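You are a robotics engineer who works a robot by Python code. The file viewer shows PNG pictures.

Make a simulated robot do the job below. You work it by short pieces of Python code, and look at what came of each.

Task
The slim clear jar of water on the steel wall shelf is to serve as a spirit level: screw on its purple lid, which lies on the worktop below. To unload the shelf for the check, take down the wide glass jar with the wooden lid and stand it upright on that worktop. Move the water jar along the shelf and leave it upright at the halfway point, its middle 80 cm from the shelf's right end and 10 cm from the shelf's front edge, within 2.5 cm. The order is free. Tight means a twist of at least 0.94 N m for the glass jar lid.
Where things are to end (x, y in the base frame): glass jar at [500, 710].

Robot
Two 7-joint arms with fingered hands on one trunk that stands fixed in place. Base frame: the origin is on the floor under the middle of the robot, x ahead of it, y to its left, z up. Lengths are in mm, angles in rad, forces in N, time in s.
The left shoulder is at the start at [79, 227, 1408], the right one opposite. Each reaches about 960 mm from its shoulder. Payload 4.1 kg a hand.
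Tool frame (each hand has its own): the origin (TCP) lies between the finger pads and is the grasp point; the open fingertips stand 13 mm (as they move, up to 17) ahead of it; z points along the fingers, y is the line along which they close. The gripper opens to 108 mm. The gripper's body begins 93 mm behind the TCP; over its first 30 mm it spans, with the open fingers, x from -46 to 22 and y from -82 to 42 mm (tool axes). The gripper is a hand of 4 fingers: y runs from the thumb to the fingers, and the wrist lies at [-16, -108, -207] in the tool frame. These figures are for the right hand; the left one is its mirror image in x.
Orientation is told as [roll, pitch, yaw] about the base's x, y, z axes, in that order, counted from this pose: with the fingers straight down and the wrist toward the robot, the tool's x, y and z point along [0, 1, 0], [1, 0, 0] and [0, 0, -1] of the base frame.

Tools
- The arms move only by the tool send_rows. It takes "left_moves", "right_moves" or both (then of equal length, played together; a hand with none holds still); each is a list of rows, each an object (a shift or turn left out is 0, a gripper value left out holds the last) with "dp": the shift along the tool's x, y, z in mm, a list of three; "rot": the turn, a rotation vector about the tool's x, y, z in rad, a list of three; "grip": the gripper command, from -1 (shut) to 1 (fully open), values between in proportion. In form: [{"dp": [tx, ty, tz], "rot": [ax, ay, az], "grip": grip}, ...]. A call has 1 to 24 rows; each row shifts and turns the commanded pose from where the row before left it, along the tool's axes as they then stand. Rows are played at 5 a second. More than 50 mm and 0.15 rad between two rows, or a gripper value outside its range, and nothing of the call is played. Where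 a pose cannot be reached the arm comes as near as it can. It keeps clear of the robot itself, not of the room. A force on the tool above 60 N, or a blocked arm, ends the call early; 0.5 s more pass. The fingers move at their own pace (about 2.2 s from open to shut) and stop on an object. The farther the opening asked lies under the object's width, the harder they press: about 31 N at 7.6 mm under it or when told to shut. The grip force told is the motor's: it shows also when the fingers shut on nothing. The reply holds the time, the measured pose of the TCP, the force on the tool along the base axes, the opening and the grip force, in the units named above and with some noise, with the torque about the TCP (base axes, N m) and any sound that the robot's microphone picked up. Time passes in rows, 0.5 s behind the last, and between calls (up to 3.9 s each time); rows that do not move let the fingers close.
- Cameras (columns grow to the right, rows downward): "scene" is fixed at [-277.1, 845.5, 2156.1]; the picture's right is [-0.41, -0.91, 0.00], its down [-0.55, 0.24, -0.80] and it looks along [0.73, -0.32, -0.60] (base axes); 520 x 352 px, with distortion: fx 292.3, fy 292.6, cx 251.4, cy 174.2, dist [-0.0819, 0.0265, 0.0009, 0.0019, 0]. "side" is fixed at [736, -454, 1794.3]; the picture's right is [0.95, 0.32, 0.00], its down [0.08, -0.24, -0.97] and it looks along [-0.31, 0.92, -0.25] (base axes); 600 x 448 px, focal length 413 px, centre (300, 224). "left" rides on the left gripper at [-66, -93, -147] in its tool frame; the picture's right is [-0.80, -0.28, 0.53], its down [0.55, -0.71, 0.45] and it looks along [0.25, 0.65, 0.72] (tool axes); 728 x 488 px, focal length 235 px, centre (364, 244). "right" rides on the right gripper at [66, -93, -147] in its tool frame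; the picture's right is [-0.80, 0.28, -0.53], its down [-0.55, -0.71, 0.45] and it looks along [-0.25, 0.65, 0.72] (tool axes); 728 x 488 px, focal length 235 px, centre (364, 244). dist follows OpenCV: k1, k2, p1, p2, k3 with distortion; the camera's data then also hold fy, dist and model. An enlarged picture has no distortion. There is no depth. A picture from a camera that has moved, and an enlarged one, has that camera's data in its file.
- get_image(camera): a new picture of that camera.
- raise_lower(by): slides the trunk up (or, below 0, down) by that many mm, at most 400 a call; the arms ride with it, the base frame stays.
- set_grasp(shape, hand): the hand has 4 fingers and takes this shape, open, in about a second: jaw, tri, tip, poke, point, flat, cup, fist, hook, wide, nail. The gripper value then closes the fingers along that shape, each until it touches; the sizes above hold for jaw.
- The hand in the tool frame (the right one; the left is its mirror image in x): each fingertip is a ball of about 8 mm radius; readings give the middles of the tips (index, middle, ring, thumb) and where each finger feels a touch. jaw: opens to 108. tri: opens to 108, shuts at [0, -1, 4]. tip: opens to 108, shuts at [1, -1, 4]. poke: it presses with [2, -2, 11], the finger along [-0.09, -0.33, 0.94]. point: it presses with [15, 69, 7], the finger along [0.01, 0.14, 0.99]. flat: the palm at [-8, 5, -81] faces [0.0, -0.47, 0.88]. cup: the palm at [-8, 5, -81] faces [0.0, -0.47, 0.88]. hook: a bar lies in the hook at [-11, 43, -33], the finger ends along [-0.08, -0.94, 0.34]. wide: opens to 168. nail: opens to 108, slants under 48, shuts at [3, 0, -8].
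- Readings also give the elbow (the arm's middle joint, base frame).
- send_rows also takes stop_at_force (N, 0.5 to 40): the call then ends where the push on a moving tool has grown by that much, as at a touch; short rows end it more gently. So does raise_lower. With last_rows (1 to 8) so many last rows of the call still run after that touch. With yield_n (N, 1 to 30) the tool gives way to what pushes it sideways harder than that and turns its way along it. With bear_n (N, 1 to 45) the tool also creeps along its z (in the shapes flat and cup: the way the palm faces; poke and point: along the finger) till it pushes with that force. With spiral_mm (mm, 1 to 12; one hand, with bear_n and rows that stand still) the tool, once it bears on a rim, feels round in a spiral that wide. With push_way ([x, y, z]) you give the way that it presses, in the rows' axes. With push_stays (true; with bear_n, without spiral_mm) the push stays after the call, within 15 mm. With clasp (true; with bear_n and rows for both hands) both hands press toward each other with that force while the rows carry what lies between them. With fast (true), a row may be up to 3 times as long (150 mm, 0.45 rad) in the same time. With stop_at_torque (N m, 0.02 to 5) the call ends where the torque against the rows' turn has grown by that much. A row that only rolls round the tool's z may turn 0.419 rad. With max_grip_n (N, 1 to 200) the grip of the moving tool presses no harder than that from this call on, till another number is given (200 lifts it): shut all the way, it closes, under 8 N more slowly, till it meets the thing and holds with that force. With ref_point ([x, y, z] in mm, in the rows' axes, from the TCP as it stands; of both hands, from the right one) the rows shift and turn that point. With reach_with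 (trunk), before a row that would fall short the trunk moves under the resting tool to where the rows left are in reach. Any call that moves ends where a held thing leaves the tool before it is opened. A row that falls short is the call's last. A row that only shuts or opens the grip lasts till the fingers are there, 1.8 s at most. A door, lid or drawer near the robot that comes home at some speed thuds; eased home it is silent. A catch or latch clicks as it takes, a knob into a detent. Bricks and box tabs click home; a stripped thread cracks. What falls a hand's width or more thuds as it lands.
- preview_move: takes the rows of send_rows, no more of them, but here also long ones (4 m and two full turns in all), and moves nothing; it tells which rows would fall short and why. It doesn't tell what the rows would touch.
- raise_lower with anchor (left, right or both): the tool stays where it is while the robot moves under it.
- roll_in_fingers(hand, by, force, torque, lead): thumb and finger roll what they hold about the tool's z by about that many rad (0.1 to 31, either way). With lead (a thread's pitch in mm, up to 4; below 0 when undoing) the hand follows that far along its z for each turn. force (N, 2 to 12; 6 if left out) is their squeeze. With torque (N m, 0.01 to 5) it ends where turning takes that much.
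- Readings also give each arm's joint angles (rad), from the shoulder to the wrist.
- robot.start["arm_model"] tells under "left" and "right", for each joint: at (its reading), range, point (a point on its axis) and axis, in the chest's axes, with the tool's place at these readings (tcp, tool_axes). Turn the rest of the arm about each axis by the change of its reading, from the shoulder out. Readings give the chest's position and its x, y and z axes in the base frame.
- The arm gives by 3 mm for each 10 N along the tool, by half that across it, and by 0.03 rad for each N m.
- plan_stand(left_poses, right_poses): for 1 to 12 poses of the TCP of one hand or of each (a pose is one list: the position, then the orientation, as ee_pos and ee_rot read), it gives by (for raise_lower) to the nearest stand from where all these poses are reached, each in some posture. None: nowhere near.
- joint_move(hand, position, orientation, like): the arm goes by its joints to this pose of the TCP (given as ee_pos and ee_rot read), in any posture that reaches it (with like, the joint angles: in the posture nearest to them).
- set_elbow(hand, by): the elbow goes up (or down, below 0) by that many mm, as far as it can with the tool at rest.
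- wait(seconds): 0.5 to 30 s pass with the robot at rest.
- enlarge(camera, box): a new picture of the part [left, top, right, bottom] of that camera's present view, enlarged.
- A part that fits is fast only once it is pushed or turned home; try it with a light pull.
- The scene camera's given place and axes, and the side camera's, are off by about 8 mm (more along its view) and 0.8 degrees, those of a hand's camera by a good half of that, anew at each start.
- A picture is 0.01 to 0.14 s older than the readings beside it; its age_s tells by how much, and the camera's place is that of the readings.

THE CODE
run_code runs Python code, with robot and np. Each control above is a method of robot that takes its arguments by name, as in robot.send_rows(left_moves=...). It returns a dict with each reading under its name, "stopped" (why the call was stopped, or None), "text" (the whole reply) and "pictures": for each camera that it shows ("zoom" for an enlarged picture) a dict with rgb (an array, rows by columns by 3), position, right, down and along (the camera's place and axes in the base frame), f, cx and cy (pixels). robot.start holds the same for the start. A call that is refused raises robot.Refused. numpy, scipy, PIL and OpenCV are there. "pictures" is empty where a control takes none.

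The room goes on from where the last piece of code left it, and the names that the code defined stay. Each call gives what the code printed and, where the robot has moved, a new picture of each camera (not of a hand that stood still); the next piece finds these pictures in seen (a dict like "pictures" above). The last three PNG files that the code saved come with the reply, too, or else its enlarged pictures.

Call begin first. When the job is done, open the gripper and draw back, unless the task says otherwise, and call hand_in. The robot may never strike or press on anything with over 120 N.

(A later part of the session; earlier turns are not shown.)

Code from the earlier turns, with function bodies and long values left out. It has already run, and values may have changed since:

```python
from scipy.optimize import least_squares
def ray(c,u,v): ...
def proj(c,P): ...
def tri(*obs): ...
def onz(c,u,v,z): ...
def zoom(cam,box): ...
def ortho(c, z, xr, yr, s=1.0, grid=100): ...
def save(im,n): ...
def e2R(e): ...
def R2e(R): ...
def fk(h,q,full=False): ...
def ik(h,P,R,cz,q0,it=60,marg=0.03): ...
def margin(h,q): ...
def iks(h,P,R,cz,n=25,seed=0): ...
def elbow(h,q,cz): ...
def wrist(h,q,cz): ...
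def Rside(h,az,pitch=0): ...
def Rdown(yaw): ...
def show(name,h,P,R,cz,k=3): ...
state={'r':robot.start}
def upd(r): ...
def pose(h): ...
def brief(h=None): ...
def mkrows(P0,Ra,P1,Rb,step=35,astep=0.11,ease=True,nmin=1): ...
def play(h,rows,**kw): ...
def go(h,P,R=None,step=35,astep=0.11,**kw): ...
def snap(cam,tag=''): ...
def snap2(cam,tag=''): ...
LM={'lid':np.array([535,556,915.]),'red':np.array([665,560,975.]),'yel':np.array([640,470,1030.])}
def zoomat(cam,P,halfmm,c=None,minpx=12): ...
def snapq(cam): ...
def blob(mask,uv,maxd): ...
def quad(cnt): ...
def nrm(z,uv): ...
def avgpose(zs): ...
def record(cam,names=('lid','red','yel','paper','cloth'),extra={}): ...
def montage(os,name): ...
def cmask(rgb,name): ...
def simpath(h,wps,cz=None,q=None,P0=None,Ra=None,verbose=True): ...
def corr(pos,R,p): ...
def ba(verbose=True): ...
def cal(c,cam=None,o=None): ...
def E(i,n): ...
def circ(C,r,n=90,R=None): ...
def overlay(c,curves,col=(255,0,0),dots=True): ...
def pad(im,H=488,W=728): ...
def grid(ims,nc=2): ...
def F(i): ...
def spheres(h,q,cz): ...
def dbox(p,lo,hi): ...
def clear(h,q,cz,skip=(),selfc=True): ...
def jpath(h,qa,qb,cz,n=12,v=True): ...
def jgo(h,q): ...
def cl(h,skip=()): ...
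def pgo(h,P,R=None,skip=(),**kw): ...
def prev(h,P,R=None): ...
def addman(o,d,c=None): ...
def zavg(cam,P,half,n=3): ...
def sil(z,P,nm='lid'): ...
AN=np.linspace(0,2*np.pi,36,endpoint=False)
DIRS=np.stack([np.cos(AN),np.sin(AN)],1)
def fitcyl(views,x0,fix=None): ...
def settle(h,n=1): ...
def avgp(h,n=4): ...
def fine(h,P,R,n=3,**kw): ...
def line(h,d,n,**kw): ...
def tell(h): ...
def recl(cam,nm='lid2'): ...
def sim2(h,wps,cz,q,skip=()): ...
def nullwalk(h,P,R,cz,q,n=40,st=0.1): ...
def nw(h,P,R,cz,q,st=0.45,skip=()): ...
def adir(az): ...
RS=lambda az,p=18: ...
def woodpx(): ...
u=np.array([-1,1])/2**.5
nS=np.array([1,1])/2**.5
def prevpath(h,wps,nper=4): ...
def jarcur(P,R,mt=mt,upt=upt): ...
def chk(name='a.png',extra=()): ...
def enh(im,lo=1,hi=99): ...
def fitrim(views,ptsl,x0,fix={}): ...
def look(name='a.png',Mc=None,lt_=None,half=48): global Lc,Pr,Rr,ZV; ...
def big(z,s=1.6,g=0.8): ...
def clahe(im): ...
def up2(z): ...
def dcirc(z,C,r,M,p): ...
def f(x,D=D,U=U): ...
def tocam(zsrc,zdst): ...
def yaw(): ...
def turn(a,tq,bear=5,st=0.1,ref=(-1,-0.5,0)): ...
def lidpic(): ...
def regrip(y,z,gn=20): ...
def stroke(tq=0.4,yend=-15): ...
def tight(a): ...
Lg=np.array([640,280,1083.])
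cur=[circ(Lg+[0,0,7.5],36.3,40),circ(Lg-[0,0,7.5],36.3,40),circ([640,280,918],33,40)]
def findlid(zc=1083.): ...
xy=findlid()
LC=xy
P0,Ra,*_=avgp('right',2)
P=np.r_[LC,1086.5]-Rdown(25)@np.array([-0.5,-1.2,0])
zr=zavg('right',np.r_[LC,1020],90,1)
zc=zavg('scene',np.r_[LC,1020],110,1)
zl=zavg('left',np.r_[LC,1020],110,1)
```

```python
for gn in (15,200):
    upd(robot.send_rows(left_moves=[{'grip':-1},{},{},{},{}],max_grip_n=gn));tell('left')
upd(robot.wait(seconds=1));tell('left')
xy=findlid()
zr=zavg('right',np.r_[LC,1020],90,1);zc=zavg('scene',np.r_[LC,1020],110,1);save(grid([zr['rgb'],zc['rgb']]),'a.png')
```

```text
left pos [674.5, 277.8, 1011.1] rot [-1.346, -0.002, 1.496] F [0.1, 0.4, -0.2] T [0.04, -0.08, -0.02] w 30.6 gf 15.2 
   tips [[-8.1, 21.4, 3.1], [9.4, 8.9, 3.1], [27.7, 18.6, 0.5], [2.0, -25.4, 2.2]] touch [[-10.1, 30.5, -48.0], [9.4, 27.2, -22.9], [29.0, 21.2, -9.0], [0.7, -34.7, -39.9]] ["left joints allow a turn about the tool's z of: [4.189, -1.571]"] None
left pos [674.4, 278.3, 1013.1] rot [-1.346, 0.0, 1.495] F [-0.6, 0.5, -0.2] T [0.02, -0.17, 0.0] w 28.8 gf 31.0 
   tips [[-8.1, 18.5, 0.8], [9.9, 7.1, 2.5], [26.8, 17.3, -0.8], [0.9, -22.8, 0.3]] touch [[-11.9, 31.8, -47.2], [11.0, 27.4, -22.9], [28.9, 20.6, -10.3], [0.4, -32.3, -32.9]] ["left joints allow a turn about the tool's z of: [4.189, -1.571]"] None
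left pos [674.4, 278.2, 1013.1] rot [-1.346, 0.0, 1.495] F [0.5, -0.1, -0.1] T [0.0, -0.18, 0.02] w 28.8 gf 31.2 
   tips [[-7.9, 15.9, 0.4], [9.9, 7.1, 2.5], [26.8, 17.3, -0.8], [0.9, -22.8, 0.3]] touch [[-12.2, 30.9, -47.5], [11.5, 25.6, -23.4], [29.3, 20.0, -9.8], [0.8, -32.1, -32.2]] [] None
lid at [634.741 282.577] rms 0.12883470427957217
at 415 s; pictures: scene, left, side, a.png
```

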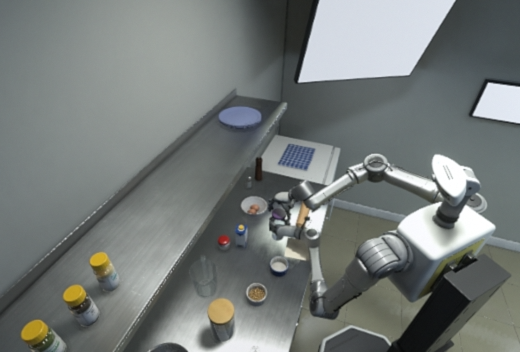

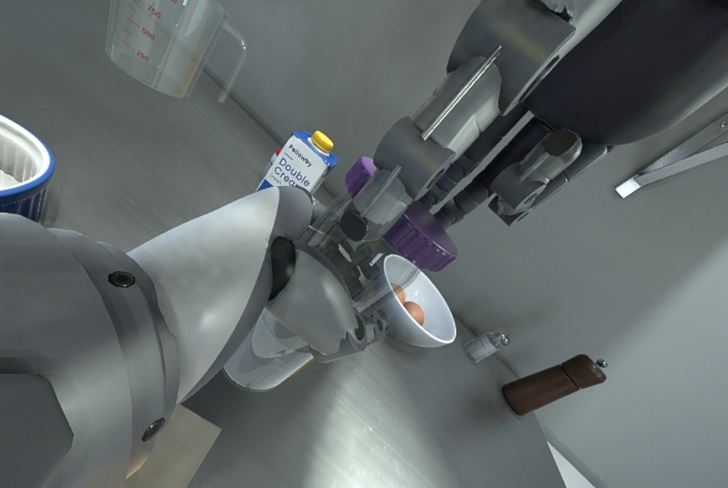

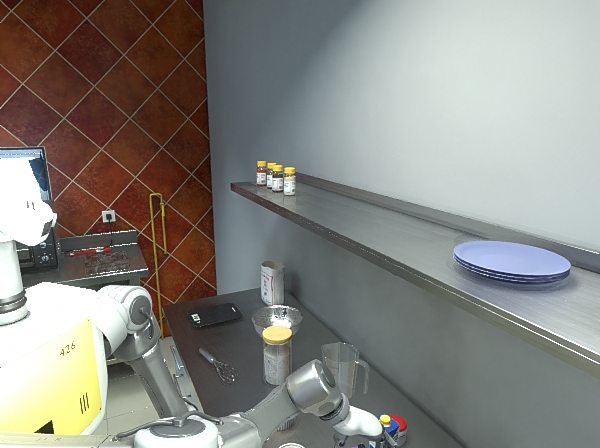

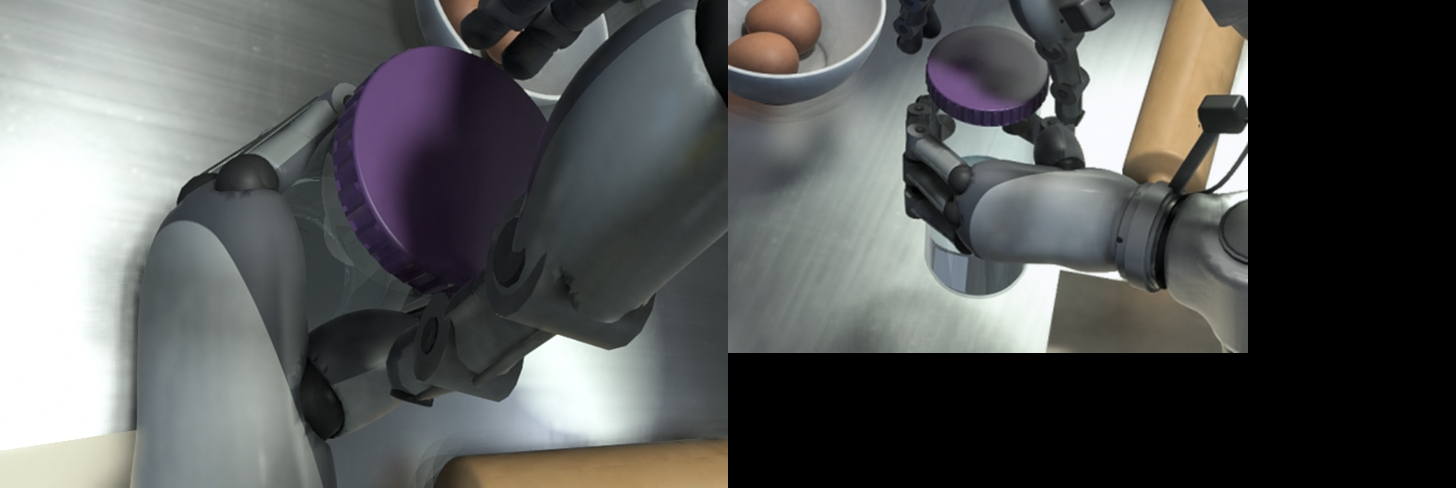

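```python
LC=xy;P0,Ra,*_=avgp('right',2);P=np.r_[LC,1086.5]-Rdown(25)@np.array([-1,-0.5,0]);print(P0,P)
line('right',(P-P0),1)
upd(robot.send_rows(right_moves=[{'grip':0.46},{}]))
upd(robot.send_rows(right_moves=[{'grip':-1},{},{},{}],max_grip_n=200));tell('right')
REF=[-1,-1,0]
ribs0=zoom('right',[300,225,420,345])
for k in range(9):
    t=tight(0.035)
    if t>1.05 or state['r']['stopped']: break
tell('right');tell('left');ribs1=zoom('right',[300,225,420,345]);save(grid([clahe(ribs0['rgb']),clahe(ribs1['rgb'])]),'a.png')
```

```text
[ 634.35  280.7  1087.95] [ 634.771  283.695 1086.5  ]
right pos [635.0, 282.2, 1086.2] rot [-0.002, 0.001, 0.433] F [-2.0, -0.9, 0.1] T [-0.07, 0.08, -0.04] w 60.5 gf 30.2 
   tips [[9.9, 39.9, 3.7], [-8.8, 40.9, 3.5], [-27.5, -5.9, -70.5], [-4.7, -43.2, 2.5]] touch [[8.0, 35.8, 4.7], [-8.3, 37.2, 3.8], None, [-5.3, -38.3, 3.3]] ["right joints allow a turn about the tool's z of: [0.873, -1.396]"] None
yaw 23.2 R T [-0.05, 0.07, 0.18] F [0.5, 0.1, 0.9] | L T [0.01, -0.2, -0.24] F [-0.9, 0.0, -0.7] Lyaw 1.489 gf 31.1 30.9 None []
yaw 21.7 R T [-0.03, 0.08, 0.39] F [-0.5, 0.2, 0.9] | L T [0.03, -0.23, -0.41] F [-0.4, -0.1, -0.2] Lyaw 1.482 gf 30.9 31.3 None []
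yaw 20.1 R T [-0.02, -0.05, 0.62] F [0.8, -0.7, 0.9] | L T [-0.13, -0.23, -0.61] F [-0.2, 1.4, 0.9] Lyaw 1.476 gf 31.0 31.1 None []
yaw 18.2 R T [-0.02, -0.02, 0.82] F [0.1, -1.0, 1.6] | L T [-0.08, -0.22, -0.84] F [-0.3, 1.4, 0.6] Lyaw 1.470 gf 30.7 31.2 None []
yaw 16.4 R T [0.0, 0.0, 0.94] F [0.0, -0.7, 0.5] | L T [0.01, -0.25, -0.89] F [-0.3, 1.2, 0.8] Lyaw 1.466 gf 31.2 31.1 None []
yaw 14.3 R T [-0.01, -0.08, 1.01] F [1.1, -0.2, 0.9] | L T [-0.01, -0.19, -1.03] F [-0.4, 0.1, 0.2] Lyaw 1.466 gf 31.0 31.2 None []
yaw 12.3 R T [0.01, 0.03, 1.0] F [-0.5, 0.2, 0.3] | L T [0.04, -0.14, -0.98] F [0.4, 0.3, 0.6] Lyaw 1.466 gf 31.1 30.9 None []
yaw 10.6 R T [0.0, 0.0, 1.01] F [-1.6, -0.1, 1.5] | L T [-0.04, -0.16, -1.03] F [2.3, 0.4, 0.0] Lyaw 1.464 gf 31.0 31.4 None []
yaw 8.8 R T [-0.04, 0.09, 1.08] F [-2.0, -0.3, -0.4] | L T [-0.05, -0.06, -1.1] F [2.5, 0.6, 0.2] Lyaw 1.462 gf 31.7 31.1 None []
right pos [633.5, 282.3, 1086.0] rot [0.003, 0.002, 0.153] F [-2.0, -0.3, -0.4] T [-0.04, 0.09, 1.08] w 58.7 gf 31.7 
   tips [[11.6, 38.7, 3.8], [-7.9, 41.0, 3.0], [-27.0, -4.8, -70.5], [-4.7, -43.2, 2.5]] touch [[8.6, 35.5, 4.2], [-8.6, 36.0, 4.5], None, [-5.4, -37.4, 3.2]] ["right joints allow a turn about the tool's z of: [0.524, -1.745]"] None
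left pos [676.5, 278.0, 1013.1] rot [-1.347, 0.005, 1.462] F [2.5, 0.6, 0.2] T [-0.05, -0.06, -1.1] w 27.4 gf 31.1 
   tips [[-9.0, 17.3, 1.6], [8.7, 5.2, 1.0], [26.3, 14.4, -3.0], [0.1, -21.9, -0.5]] touch [[-12.1, 31.1, -49.0], [9.7, 31.0, -43.8], [28.4, 27.9, -23.1], [0.5, -30.9, -32.0]] ["right joints allow a turn about the tool's z of: [0.524, -1.745]"] None
at 428 s; pictures: scene, right, side, a.png
```

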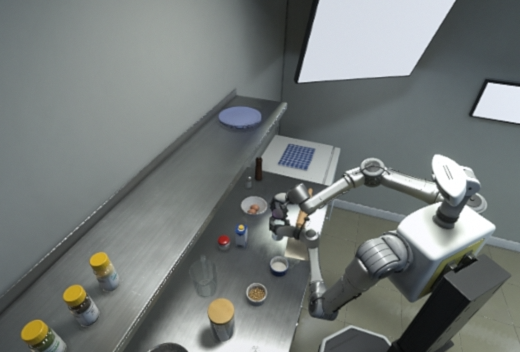

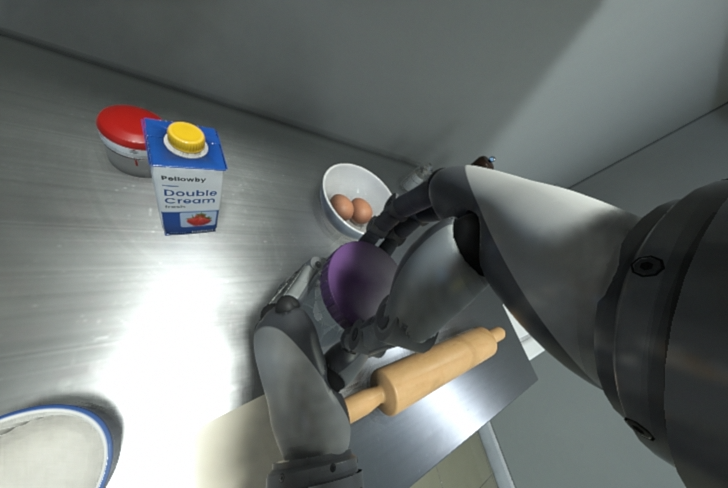

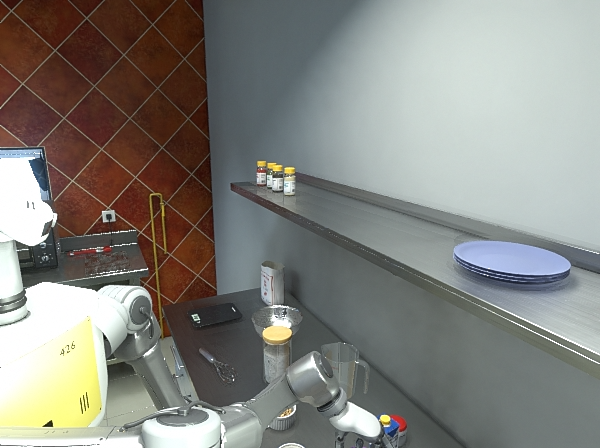

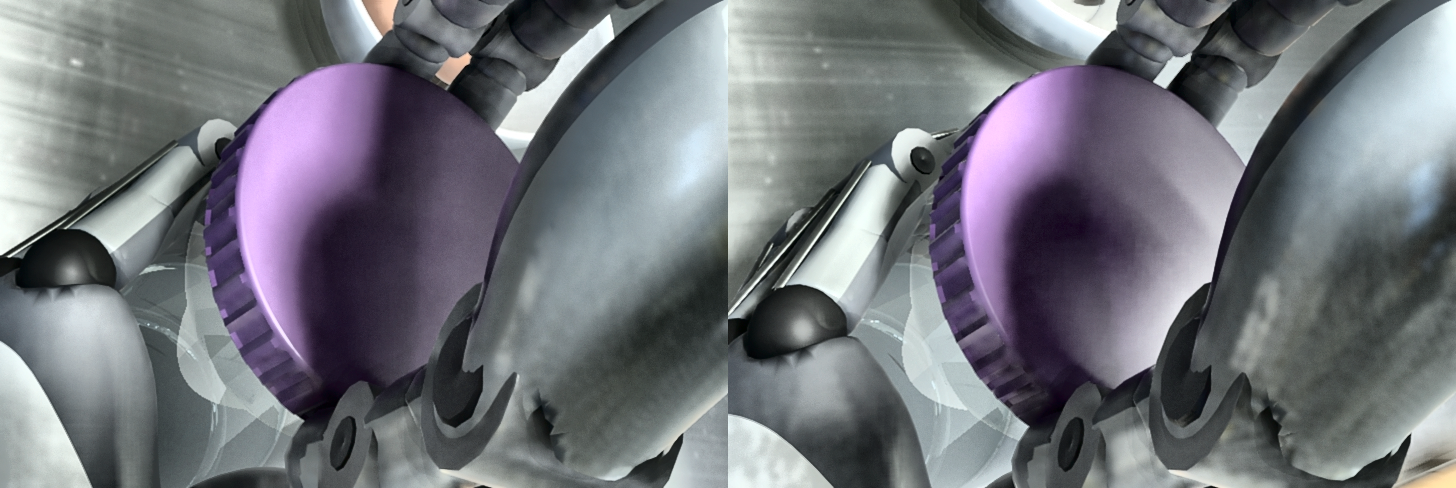

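```python
for k in range(5):
    t=tight(0.035)
    if t>1.2 or state['r']['stopped']: break
r=upd(robot.wait(seconds=1));print(r['right_ft_torque'],r['left_ft_torque']);tell('right');tell('left')
```

```text
yaw 6.9 R T [0.02, 0.02, 1.14] F [-2.9, 0.3, 0.3] | L T [0.0, -0.11, -1.07] F [2.8, -0.5, 0.5] Lyaw 1.462 gf 31.1 31.4 None []
yaw 5.0 R T [0.06, -0.04, 1.15] F [-2.4, -0.2, 2.0] | L T [0.03, -0.03, -1.2] F [2.3, 0.5, -0.4] Lyaw 1.459 gf 31.0 31.4 None []
yaw 2.9 R T [0.03, 0.13, 1.26] F [-4.9, -1.0, 0.2] | L T [-0.08, -0.09, -1.32] F [4.8, 0.9, 0.0] Lyaw 1.456 gf 30.8 30.5 None []
[-0.01, 0.1, 1.29] [0.04, -0.11, -1.29]
right pos [633.8, 282.8, 1086.0] rot [0.001, 0.004, 0.051] F [-3.6, 0.0, 0.2] T [-0.01, 0.1, 1.29] w 57.1 gf 31.1 
   tips [[9.7, 37.6, 3.5], [-8.8, 40.7, 3.4], [-27.0, -4.8, -70.5], [-5.4, -44.0, 3.3]] touch [[7.7, 35.6, 3.9], [-9.1, 35.2, 4.5], None, [-4.8, -39.1, 2.9]] [] None
left pos [676.7, 277.8, 1013.4] rot [-1.348, 0.001, 1.456] F [4.2, 1.1, -0.1] T [0.04, -0.11, -1.29] w 28.2 gf 31.3 
   tips [[-8.1, 15.4, 1.1], [8.7, 5.2, 1.0], [27.2, 14.3, -1.9], [0.9, -20.7, -1.3]] touch [[-11.7, 29.8, -54.6], [9.4, 31.2, -47.1], [28.7, 27.2, -22.4], [1.5, -32.5, -35.1]] [] None
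at 432 s; pictures: scene, right, side
```

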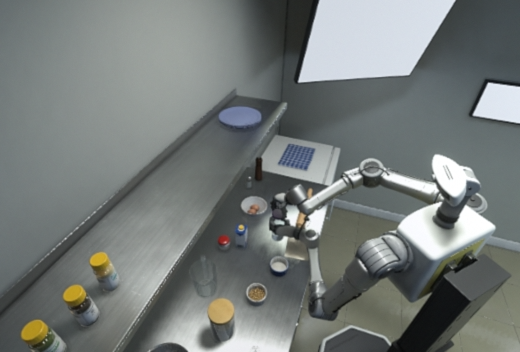

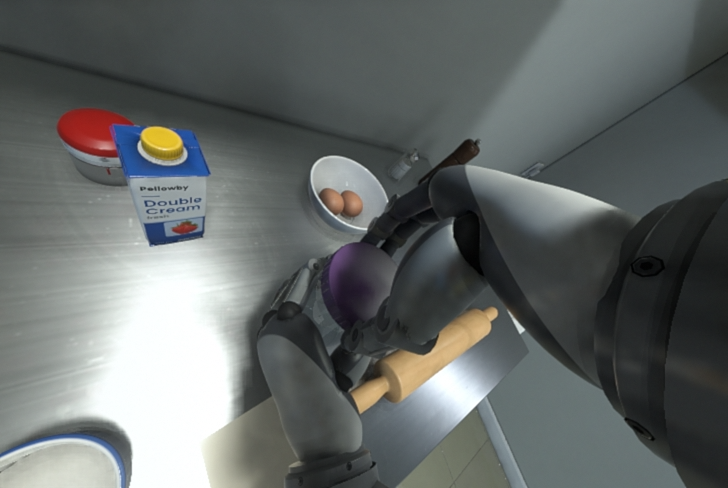

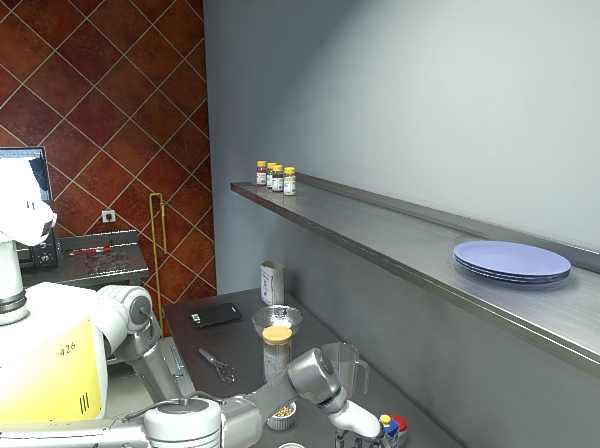

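```python
for k in range(7):
    t=tight(-0.03)
    if t<0.35: break
upd(robot.send_rows(right_moves=[{'grip':-1},{},{}],max_grip_n=8))
for g in (0.42,0.75): upd(robot.send_rows(right_moves=[{'grip':g},{}]))
tell('right')
P,R=pose('right');pgo('right',P+[0,0,75],R,step=12)
pgo('right',[690,170,1180],Rdown(45),step=20)
upd(robot.send_rows(left_moves=[{'grip':-1},{},{}],max_grip_n=6))
for g in (-0.2,0.1,0.35,0.6): upd(robot.send_rows(left_moves=[{'grip':g},{}]))
tell('left')
xy=findlid();Lg=np.r_[xy,1083]
zl=zavg('left',Lg-[0,0,15],60,2);zr=zavg('right',Lg-[0,0,70],120,1)
cur=[circ(Lg+[0,0,7.5],35,40),circ(Lg-[0,0,7.5],36.3,40)]
save(grid([overlay(zl,cur),overlay(zr,cur)]),'a.png')
```

```text
yaw 4.4 R T [0.01, 0.06, 1.04] F [-2.6, 0.1, 1.4] | L T [0.06, -0.15, -1.03] F [3.5, -0.7, 0.1] Lyaw 1.462 gf 31.0 30.5 None []
yaw 5.7 R T [0.02, 0.16, 0.87] F [-3.0, 2.0, 1.3] | L T [0.15, -0.12, -0.83] F [3.0, -1.7, 0.2] Lyaw 1.467 gf 31.1 30.4 None []
yaw 6.9 R T [-0.02, 0.11, 0.65] F [-2.9, 1.7, 1.0] | L T [0.08, -0.05, -0.6] F [3.2, -1.8, 0.5] Lyaw 1.477 gf 30.8 30.8 None []
yaw 8.3 R T [0.01, 0.1, 0.47] F [-2.4, 2.2, -0.8] | L T [0.0, -0.05, -0.35] F [2.8, -3.3, -0.6] Lyaw 1.484 gf 31.4 30.9 None []
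yaw 9.9 R T [0.01, 0.09, 0.19] F [-3.6, 2.7, 0.6] | L T [0.07, -0.06, -0.06] F [2.8, -2.4, 0.0] Lyaw 1.491 gf 31.2 31.2 None []
right pos [634.3, 282.7, 1087.1] rot [0.002, -0.003, 0.164] F [0.2, 0.1, 0.4] T [0.01, 0.0, -0.02] w 96.8 gf 0.0 
   tips [[8.2, 54.6, 4.4], [-10.1, 55.0, 3.8], [-27.1, -7.2, -59.7], [-6.9, -54.5, 3.3]] touch None ["right joints allow a turn about the tool's z of: [0.524, -1.571]"] None
go right at [ 633.8  281.  1161.6] err [0.5 1.7 0.5] ang 0.002 F [-0.4, 0.1, 0.4]
   q [1.744, 0.03, -1.545, 1.311, 1.049, -1.258, 1.627] elb [444.6, -86.9, 1413.5] clear (157, 'wr', 'shelf')
go right at [ 690.2  171.2 1179. ] err [-0.2 -1.2  1. ] ang 0.005 F [-0.2, 0.1, -0.5]
   q [1.667, 0.396, -1.525, 1.489, 1.232, -0.845, 0.84] elb [472.9, -226.6, 1433.0] clear (194, 'wr', 'shelf')
left pos [674.5, 276.9, 1012.5] rot [-1.344, 0.001, 1.495] F [-0.9, 0.3, -0.2] T [0.03, -0.03, 0.04] w 85.7 gf 0.1 
   tips [[-9.6, 50.4, 3.4], [10.0, 50.3, 3.9], [26.4, 50.3, 0.0], [6.6, -52.5, 3.2]] touch [None, None, None, [-10.4, -27.3, -69.9]] ["left joints allow a turn about the tool's z of: [6.283, -1.571]"] None
lid at [627.651 280.248] rms 0.2763359150876414
at 453 s; pictures: scene, right, left, side, a.png
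```

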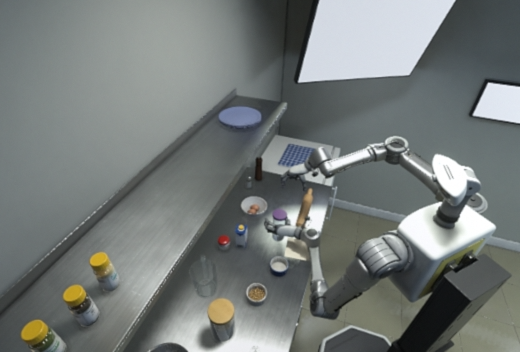

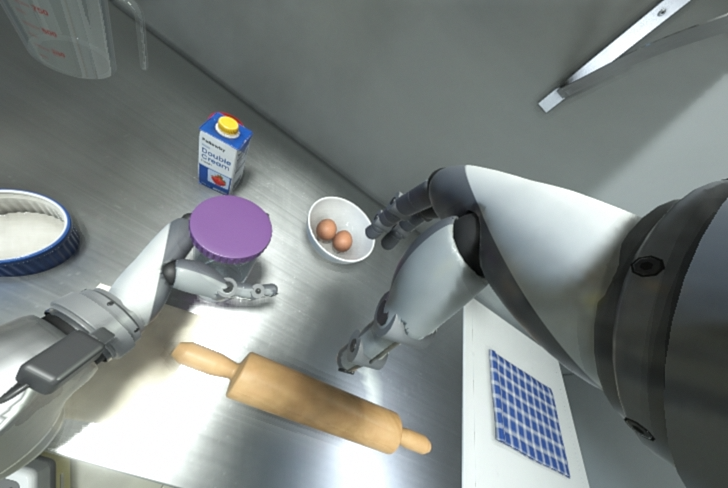

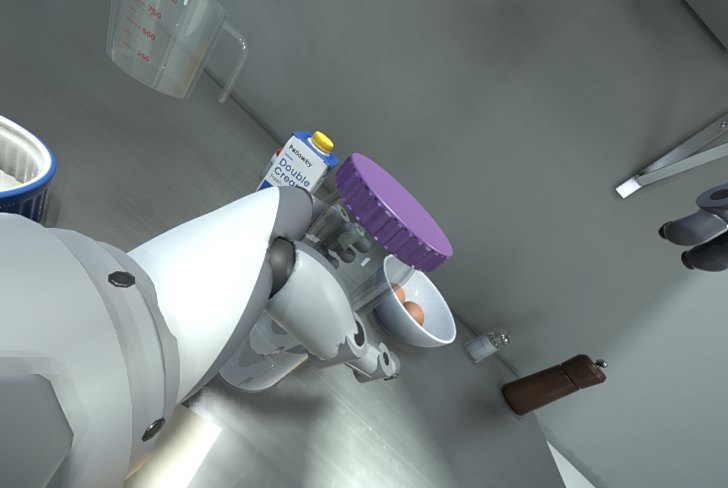

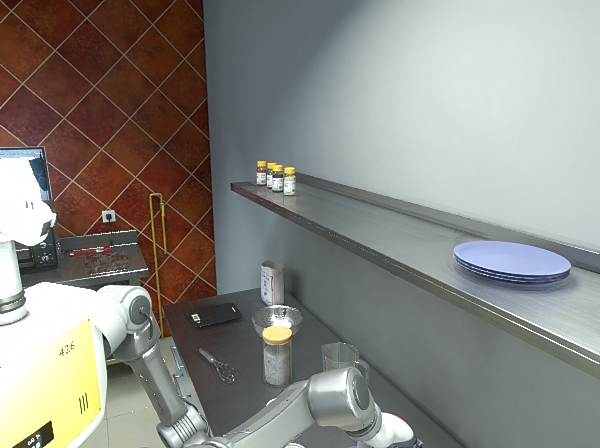

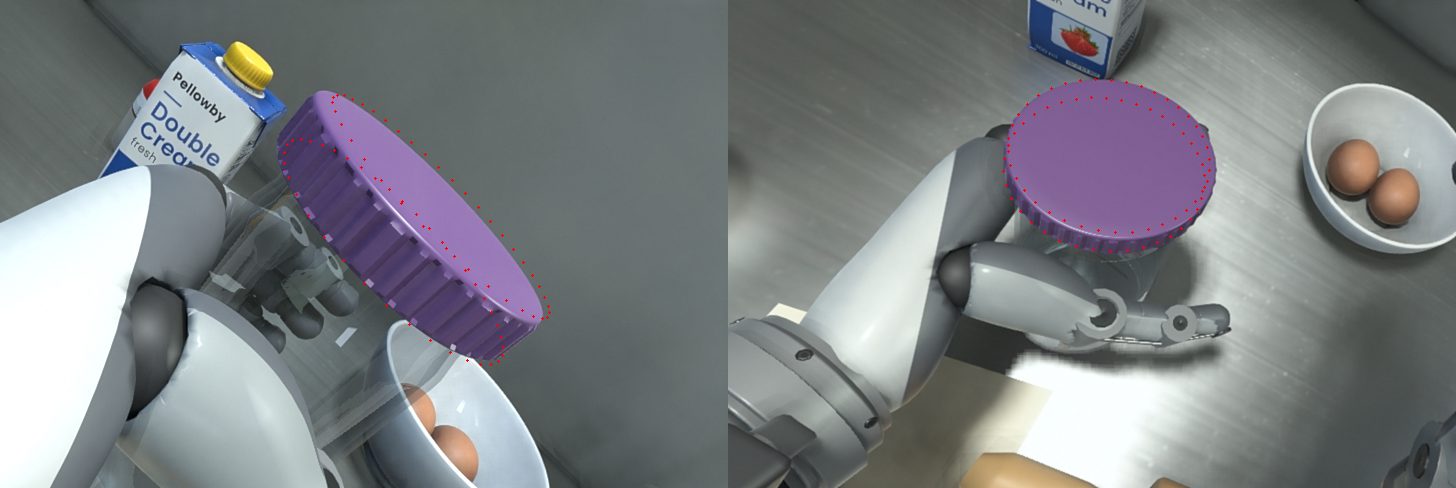

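```python
upd(robot.send_rows(left_moves=[{'grip':0.8},{}]))
line('left',-adir(-4)*20,4);tell('left')
LC=np.array([628,280.]);xy=findlid();Jc=np.r_[xy,1012]
fine('left',Jc+adir(-4)*5,RS(-4,13));print(cl('left'))
xy2=findlid()
pgo('right',[660,-20,1230],Rdown(35));pgo('right',[600,-220,1280],Rdown(15))
upd(robot.send_rows(left_moves=[{'grip':0.4},{}]))
upd(robot.send_rows(left_moves=[{'grip':-1},{},{},{},{}],max_grip_n=6));tell('left')
upd(robot.send_rows(left_moves=[{'grip':-1},{},{},{}],max_grip_n=200));tell('left')
PJ0,RJ0,*_=avgp('left',2);mt=RJ0.T@(np.r_[xy2,1085.5]-PJ0);upt=RJ0.T@np.array([0,0,1.]);print(mt,PJ0)
route=[([650,260,1170],RS(-2,14)),([680,215,1400],RS(0,14)),([680,215,1610],RS(0,14)),([640,330,1645],RS(12,14)),([590,560,1645],RS(32,14)),([502,711,1645],RS(45,14)),([502,711,1612],RS(45,14))]
prevpath('left',route,3);sim2('left',route,state['r']['chest position'][2],np.array(state['r']['left_joint angles']))
```

```text
left pos [654.2, 278.9, 1011.8] rot [-1.346, 0.001, 1.493] F [-0.3, -0.3, -0.6] T [0.02, -0.01, -0.02] w 95.7 gf 0.1 
   tips [[-9.1, 56.0, 3.9], [10.1, 57.1, 3.9], [27.4, 56.7, 0.7], [7.3, -55.8, 2.6]] touch None ["left joints allow a turn about the tool's z of: [6.283, -1.571]"] None
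lid at [626.532 279.636] rms 0.3343148046072968
fine left [ 631.7  278.7 1011.6] err [-0.2  0.6  0.4] rot err [ 0.004  0.001 -0.002] F [ 0.1 -0.1 -0.2] T [ 0.   -0.02 -0.02]
(46, 'hand', 'pinh')
lid at [626.591 279.755] rms 0.295153466497278
go right at [ 659.8  -19.  1231.4] err [ 0.2 -1.  -1.4] ang 0.008 F [0.3, -0.7, -0.6]
   q [1.653, 0.894, -1.517, 1.96, 1.183, -0.913, 0.995] elb [427.3, -404.4, 1474.4] clear (240, 'hand', 'pin2')
go right at [ 598.8 -221.6 1279.2] err [1.2 1.6 0.8] ang 0.007 F [0.3, -0.5, 0.3]
   q [1.653, 1.405, -1.497, 2.292, 1.204, -1.04, 1.148] elb [291.9, -540.7, 1511.8] clear (315, 'fore', 'body')
left pos [632.1, 278.8, 1011.6] rot [-1.344, 0.001, 1.504] F [0.1, -0.4, -0.7] T [0.03, 0.02, -0.01] w 58.7 gf 6.2 
   tips [[-8.6, 35.6, 3.6], [9.6, 38.0, 4.8], [26.3, 38.5, -0.1], [4.3, -37.9, 2.9]] touch [[-8.2, 30.7, 2.5], [10.1, 32.1, 2.5], [26.7, 33.2, 1.7], [4.2, -32.0, 0.6]] ["left joints allow a turn about the tool's z of: [6.283, -1.571]"] None
left pos [631.9, 278.6, 1011.7] rot [-1.345, 0.0, 1.502] F [0.6, 0.0, -0.4] T [0.0, 0.02, 0.01] w 50.6 gf 30.8 
   tips [[-8.7, 35.0, 4.1], [10.1, 36.7, 4.1], [27.1, 38.0, -0.1], [2.4, -36.9, 2.5]] touch [[-9.0, 31.1, 2.7], [10.3, 31.5, 2.7], [26.6, 32.2, 1.6], [4.0, -30.5, 1.3]] ["left joints allow a turn about the tool's z of: [6.283, -1.571]"] None
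[-70.725   0.614 -21.755] [ 631.9  278.7 1011.7]
every row is in reach
left fingertips at the last pose, as now bent (base frame): [[480.0, 741.0, 1619.0], [476.0, 739.0, 1600.0], [469.0, 734.0, 1585.0], [528.0, 688.0, 1607.0]]
[ 650.  260. 1170.] bad 0 / 6 marg 0.22 [ 0.26  0.17 -0.41  1.96 -0.92 -1.38  2.4 ] elb [ 202.  286. 1012.] wr [ 442.  159. 1204.] (51, 'elb', 'top')
[ 680.  215. 1400.] bad 0 / 9 marg 0.22 [ 0.83  0.07 -0.29  1.96 -0.85 -1.78  1.99] elb [ 382.  213. 1132.] wr [ 475.  107. 1434.] (51, 'elb', 'top')
[ 680.  215. 1610.] bad 0 / 8 marg 0.04 [ 1.35  0.14 -0.12  1.74 -0.73 -1.96  1.78] elb [ 468.  187. 1320.] wr [ 475.  107. 1644.] (53, 'hand', 'shelf')
[ 640.  330. 1645.] bad 0 / 5 marg 0.03 [ 1.39  0.27  0.01  1.74 -0.83 -1.98  1.63] elb [ 475.  234. 1350.] wr [ 462.  182. 1679.] (95, 'hand', 'shelf')
[ 590.  560. 1645.] bad 0 / 9 marg 0.04 [ 1.27  0.59  0.2   1.65 -0.83 -1.83  1.62] elb [ 451.  367. 1347.] wr [ 474.  360. 1679.] (95, 'hand', 'shelf')
[ 502.  711. 1645.] bad 0 / 6 marg 0.19 [ 1.18  0.81  0.36  1.57 -0.8  -1.71  1.62] elb [ 406.  454. 1349.] wr [ 434.  490. 1679.] (66, 'fore', 'shelf')
[ 502.  711. 1612.] bad 0 / 2 marg 0.29 [ 1.09  0.78  0.4   1.63 -0.81 -1.71  1.64] elb [ 401.  453. 1316.] wr [ 434.  490. 1646.] (62, 'hand', 'shelf')
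at 471 s; pictures: scene, right, left, side, 781_zoom.png, 782_zoom.png, 783_zoom.png
```

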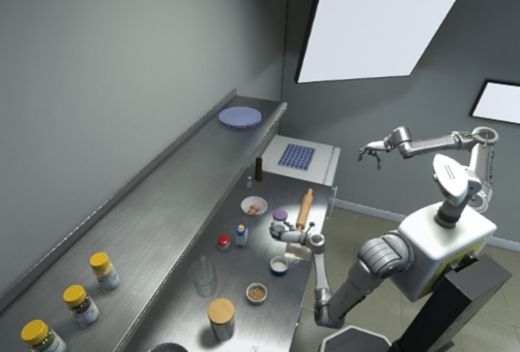

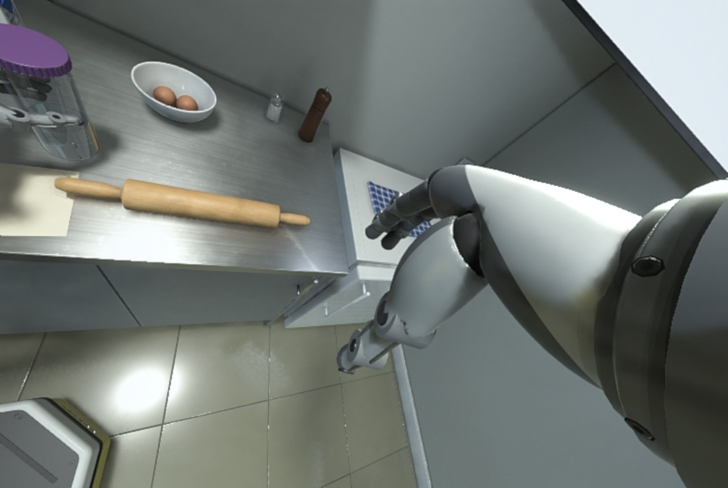

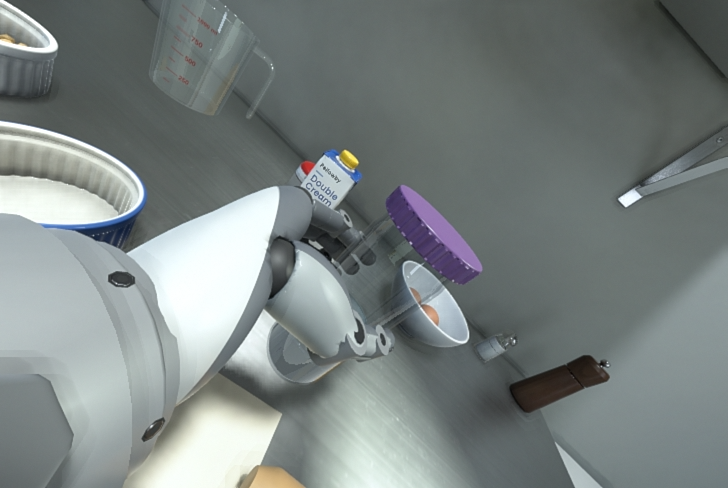

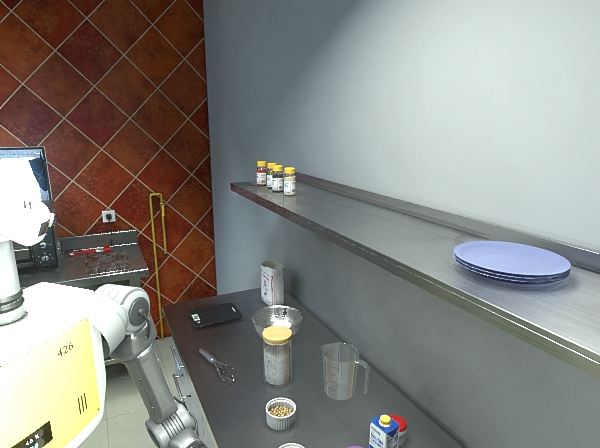

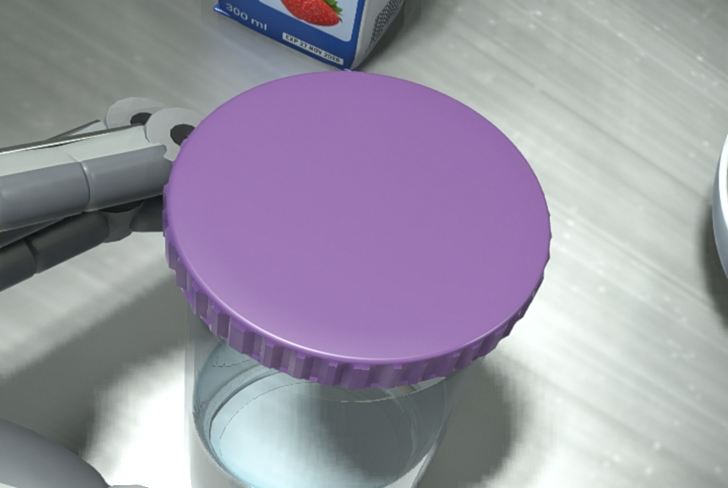

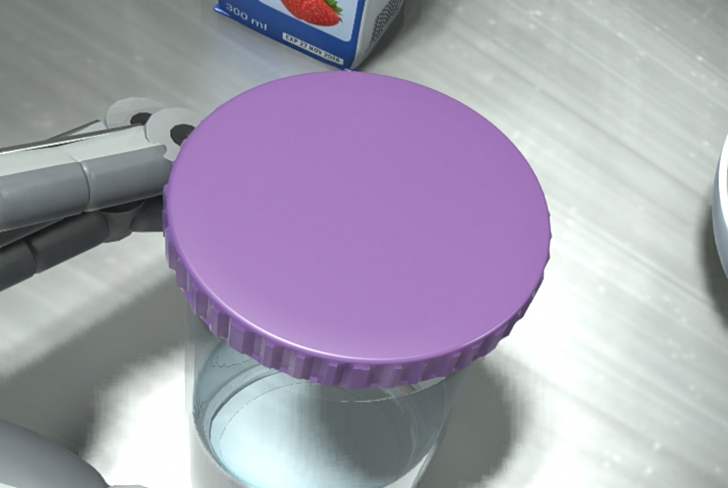

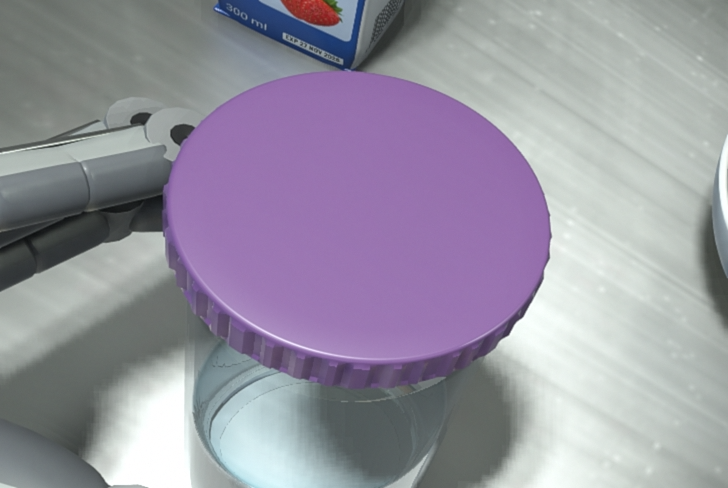

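```python
line('left',[0,0,20],7);tell('left')
pgo('left',[650,260,1170],RS(-2,14),step=16,astep=0.04)
pgo('left',[675,215,1300],RS(0,14),step=18)
pgo('left',[675,215,1450],RS(0,14),step=18)
pgo('left',[675,215,1640],RS(0,14),step=18);tell('left')
chk(extra=('side',))
```

```text
left pos [631.1, 280.2, 1031.6] rot [-1.345, 0.002, 1.502] F [0.4, 0.0, -4.2] T [0.01, -0.04, 0.0] w 49.9 gf 30.9 
   tips [[-8.7, 35.0, 4.1], [10.1, 36.7, 4.1], [27.9, 37.6, 0.0], [2.4, -36.9, 2.5]] touch [[-8.3, 29.3, 3.3], [9.9, 31.2, 3.6], [27.6, 33.3, 0.7], [4.3, -31.3, 0.6]] ["left joints allow a turn about the tool's z of: [6.283, -1.571]"] None
go left at [ 651.6  258.4 1169. ] err [-1.6  1.6  1. ] ang 0.007 F [0.3, 0.5, -3.4]
   q [0.284, 0.22, -0.454, 1.976, -0.894, -1.445, 2.419] elb [209.3, 301.1, 1011.1] clear (40, 'elb', 'top')
go left at [ 674.4  215.4 1299.6] err [ 0.6 -0.4  0.4] ang 0.003 F [0.3, -0.4, -3.1]
   q [0.623, 0.166, -0.452, 1.991, -0.841, -1.74, 2.217] elb [324.3, 262.1, 1072.7] clear (81, 'elb', 'sbowl')
go left at [ 675.1  216.5 1451.2] err [-0.1 -1.5 -1.2] ang 0.009 F [-0.7, 0.4, -3.6]
   q [0.979, 0.175, -0.319, 1.979, -0.75, -1.946, 1.974] elb [420.9, 237.6, 1180.5] clear (60, 'hand', 'shelf')
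go left at [ 674.1  216.2 1641.1] err [ 0.9 -1.2 -1.1] ang 0.006 F [0.3, -0.5, -4.1]
   q [1.457, 0.192, -0.124, 1.695, -0.677, -2.023, 1.77] elb [473.9, 191.3, 1355.8] clear (127, 'hand', 'shelf')
left pos [674.1, 216.2, 1641.1] rot [-1.326, 0.006, 1.572] F [0.3, -0.5, -4.1] T [0.0, -0.06, -0.03] w 49.7 gf 31.5 
   tips [[-9.1, 34.3, 3.6], [10.7, 36.8, 4.8], [27.1, 37.9, -0.7], [3.0, -36.3, 1.9]] touch [[-8.8, 30.4, 3.2], [9.3, 31.8, 3.2], [27.3, 33.3, 1.7], [3.8, -31.4, 0.9]] ["left joints allow a turn about the tool's z of: [6.283, -1.047]"] None
chk [ 674.25  216.05 1640.85] [-0.25 -0.15 -3.25] [-0.005 -0.03  -0.005]
at 486 s; pictures: scene, left, side, a.png
```

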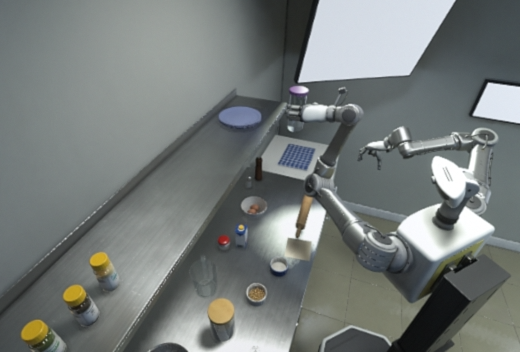

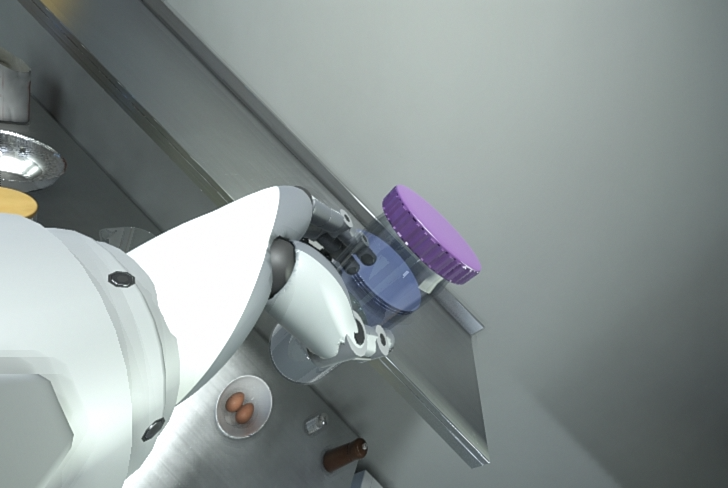

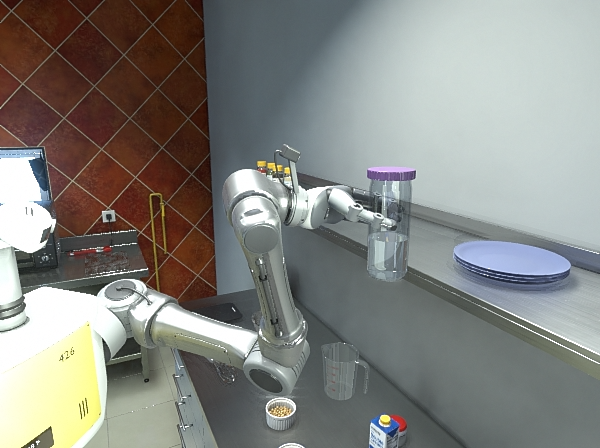

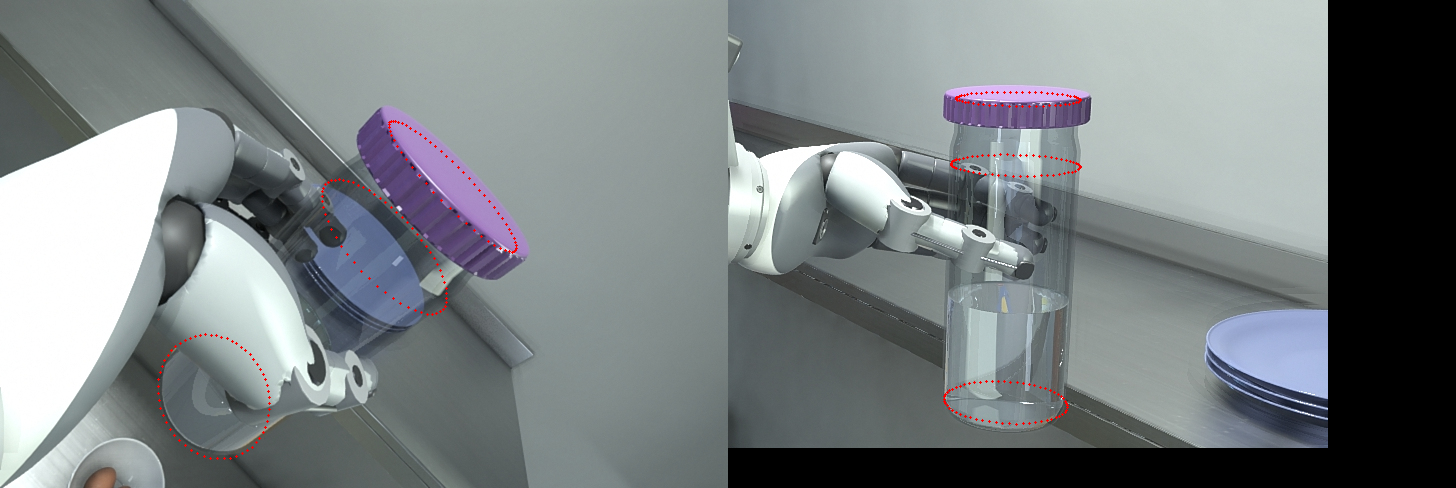

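```python
cor=LM['corner'][:2].copy();tm=cor+800*u+100*nS;print('measured target',tm)
TG=np.array([499.,708.5])
pgo('left',[660,330,1648],RS(12,14),step=16,astep=0.04)
pgo('left',[600,560,1648],RS(32,14),step=18,astep=0.04)
Rf=RS(45,14.5);base_t=mt-upt*175;off=Rf@base_t;print(off)
Pf=np.r_[TG-off[:2],1635]
pgo('left',Pf,Rf,step=14,astep=0.04)
chk(extra=('side','scene'))
```

```text
measured target [498.465 707.578]
go left at [ 660.3  330.  1647.4] err [-0.3  0.   0.6] ang 0.008 F [0.1, -0.5, -3.4]
   q [1.424, 0.222, 0.068, 1.67, -0.881, -1.902, 1.614] elb [473.4, 216.3, 1357.3] clear (109, 'hand', 'shelf')
go left at [ 601.9  559.9 1649.7] err [-1.9  0.1 -1.7] ang 0.005 F [0.5, -0.2, -4.3]
   q [1.356, 0.445, 0.358, 1.599, -0.995, -1.674, 1.527] elb [465.9, 315.6, 1357.6] clear (102, 'hand', 'shelf')
[  -6.304   -5.189 -101.015]
go left at [ 506.1  714.8 1634.6] err [-0.8 -1.1  0.4] ang 0.011 F [0.2, 0.2, -4.3]
   q [1.244, 0.672, 0.529, 1.573, -0.962, -1.56, 1.497] elb [430.4, 406.6, 1347.8] clear (71, 'fore', 'shelf')
chk [ 506.15  714.9  1634.6 ] [ 0.1  -0.15 -3.7 ] [ 0.015 -0.035  0.005]
at 498 s; pictures: scene, left, side, a.png
```

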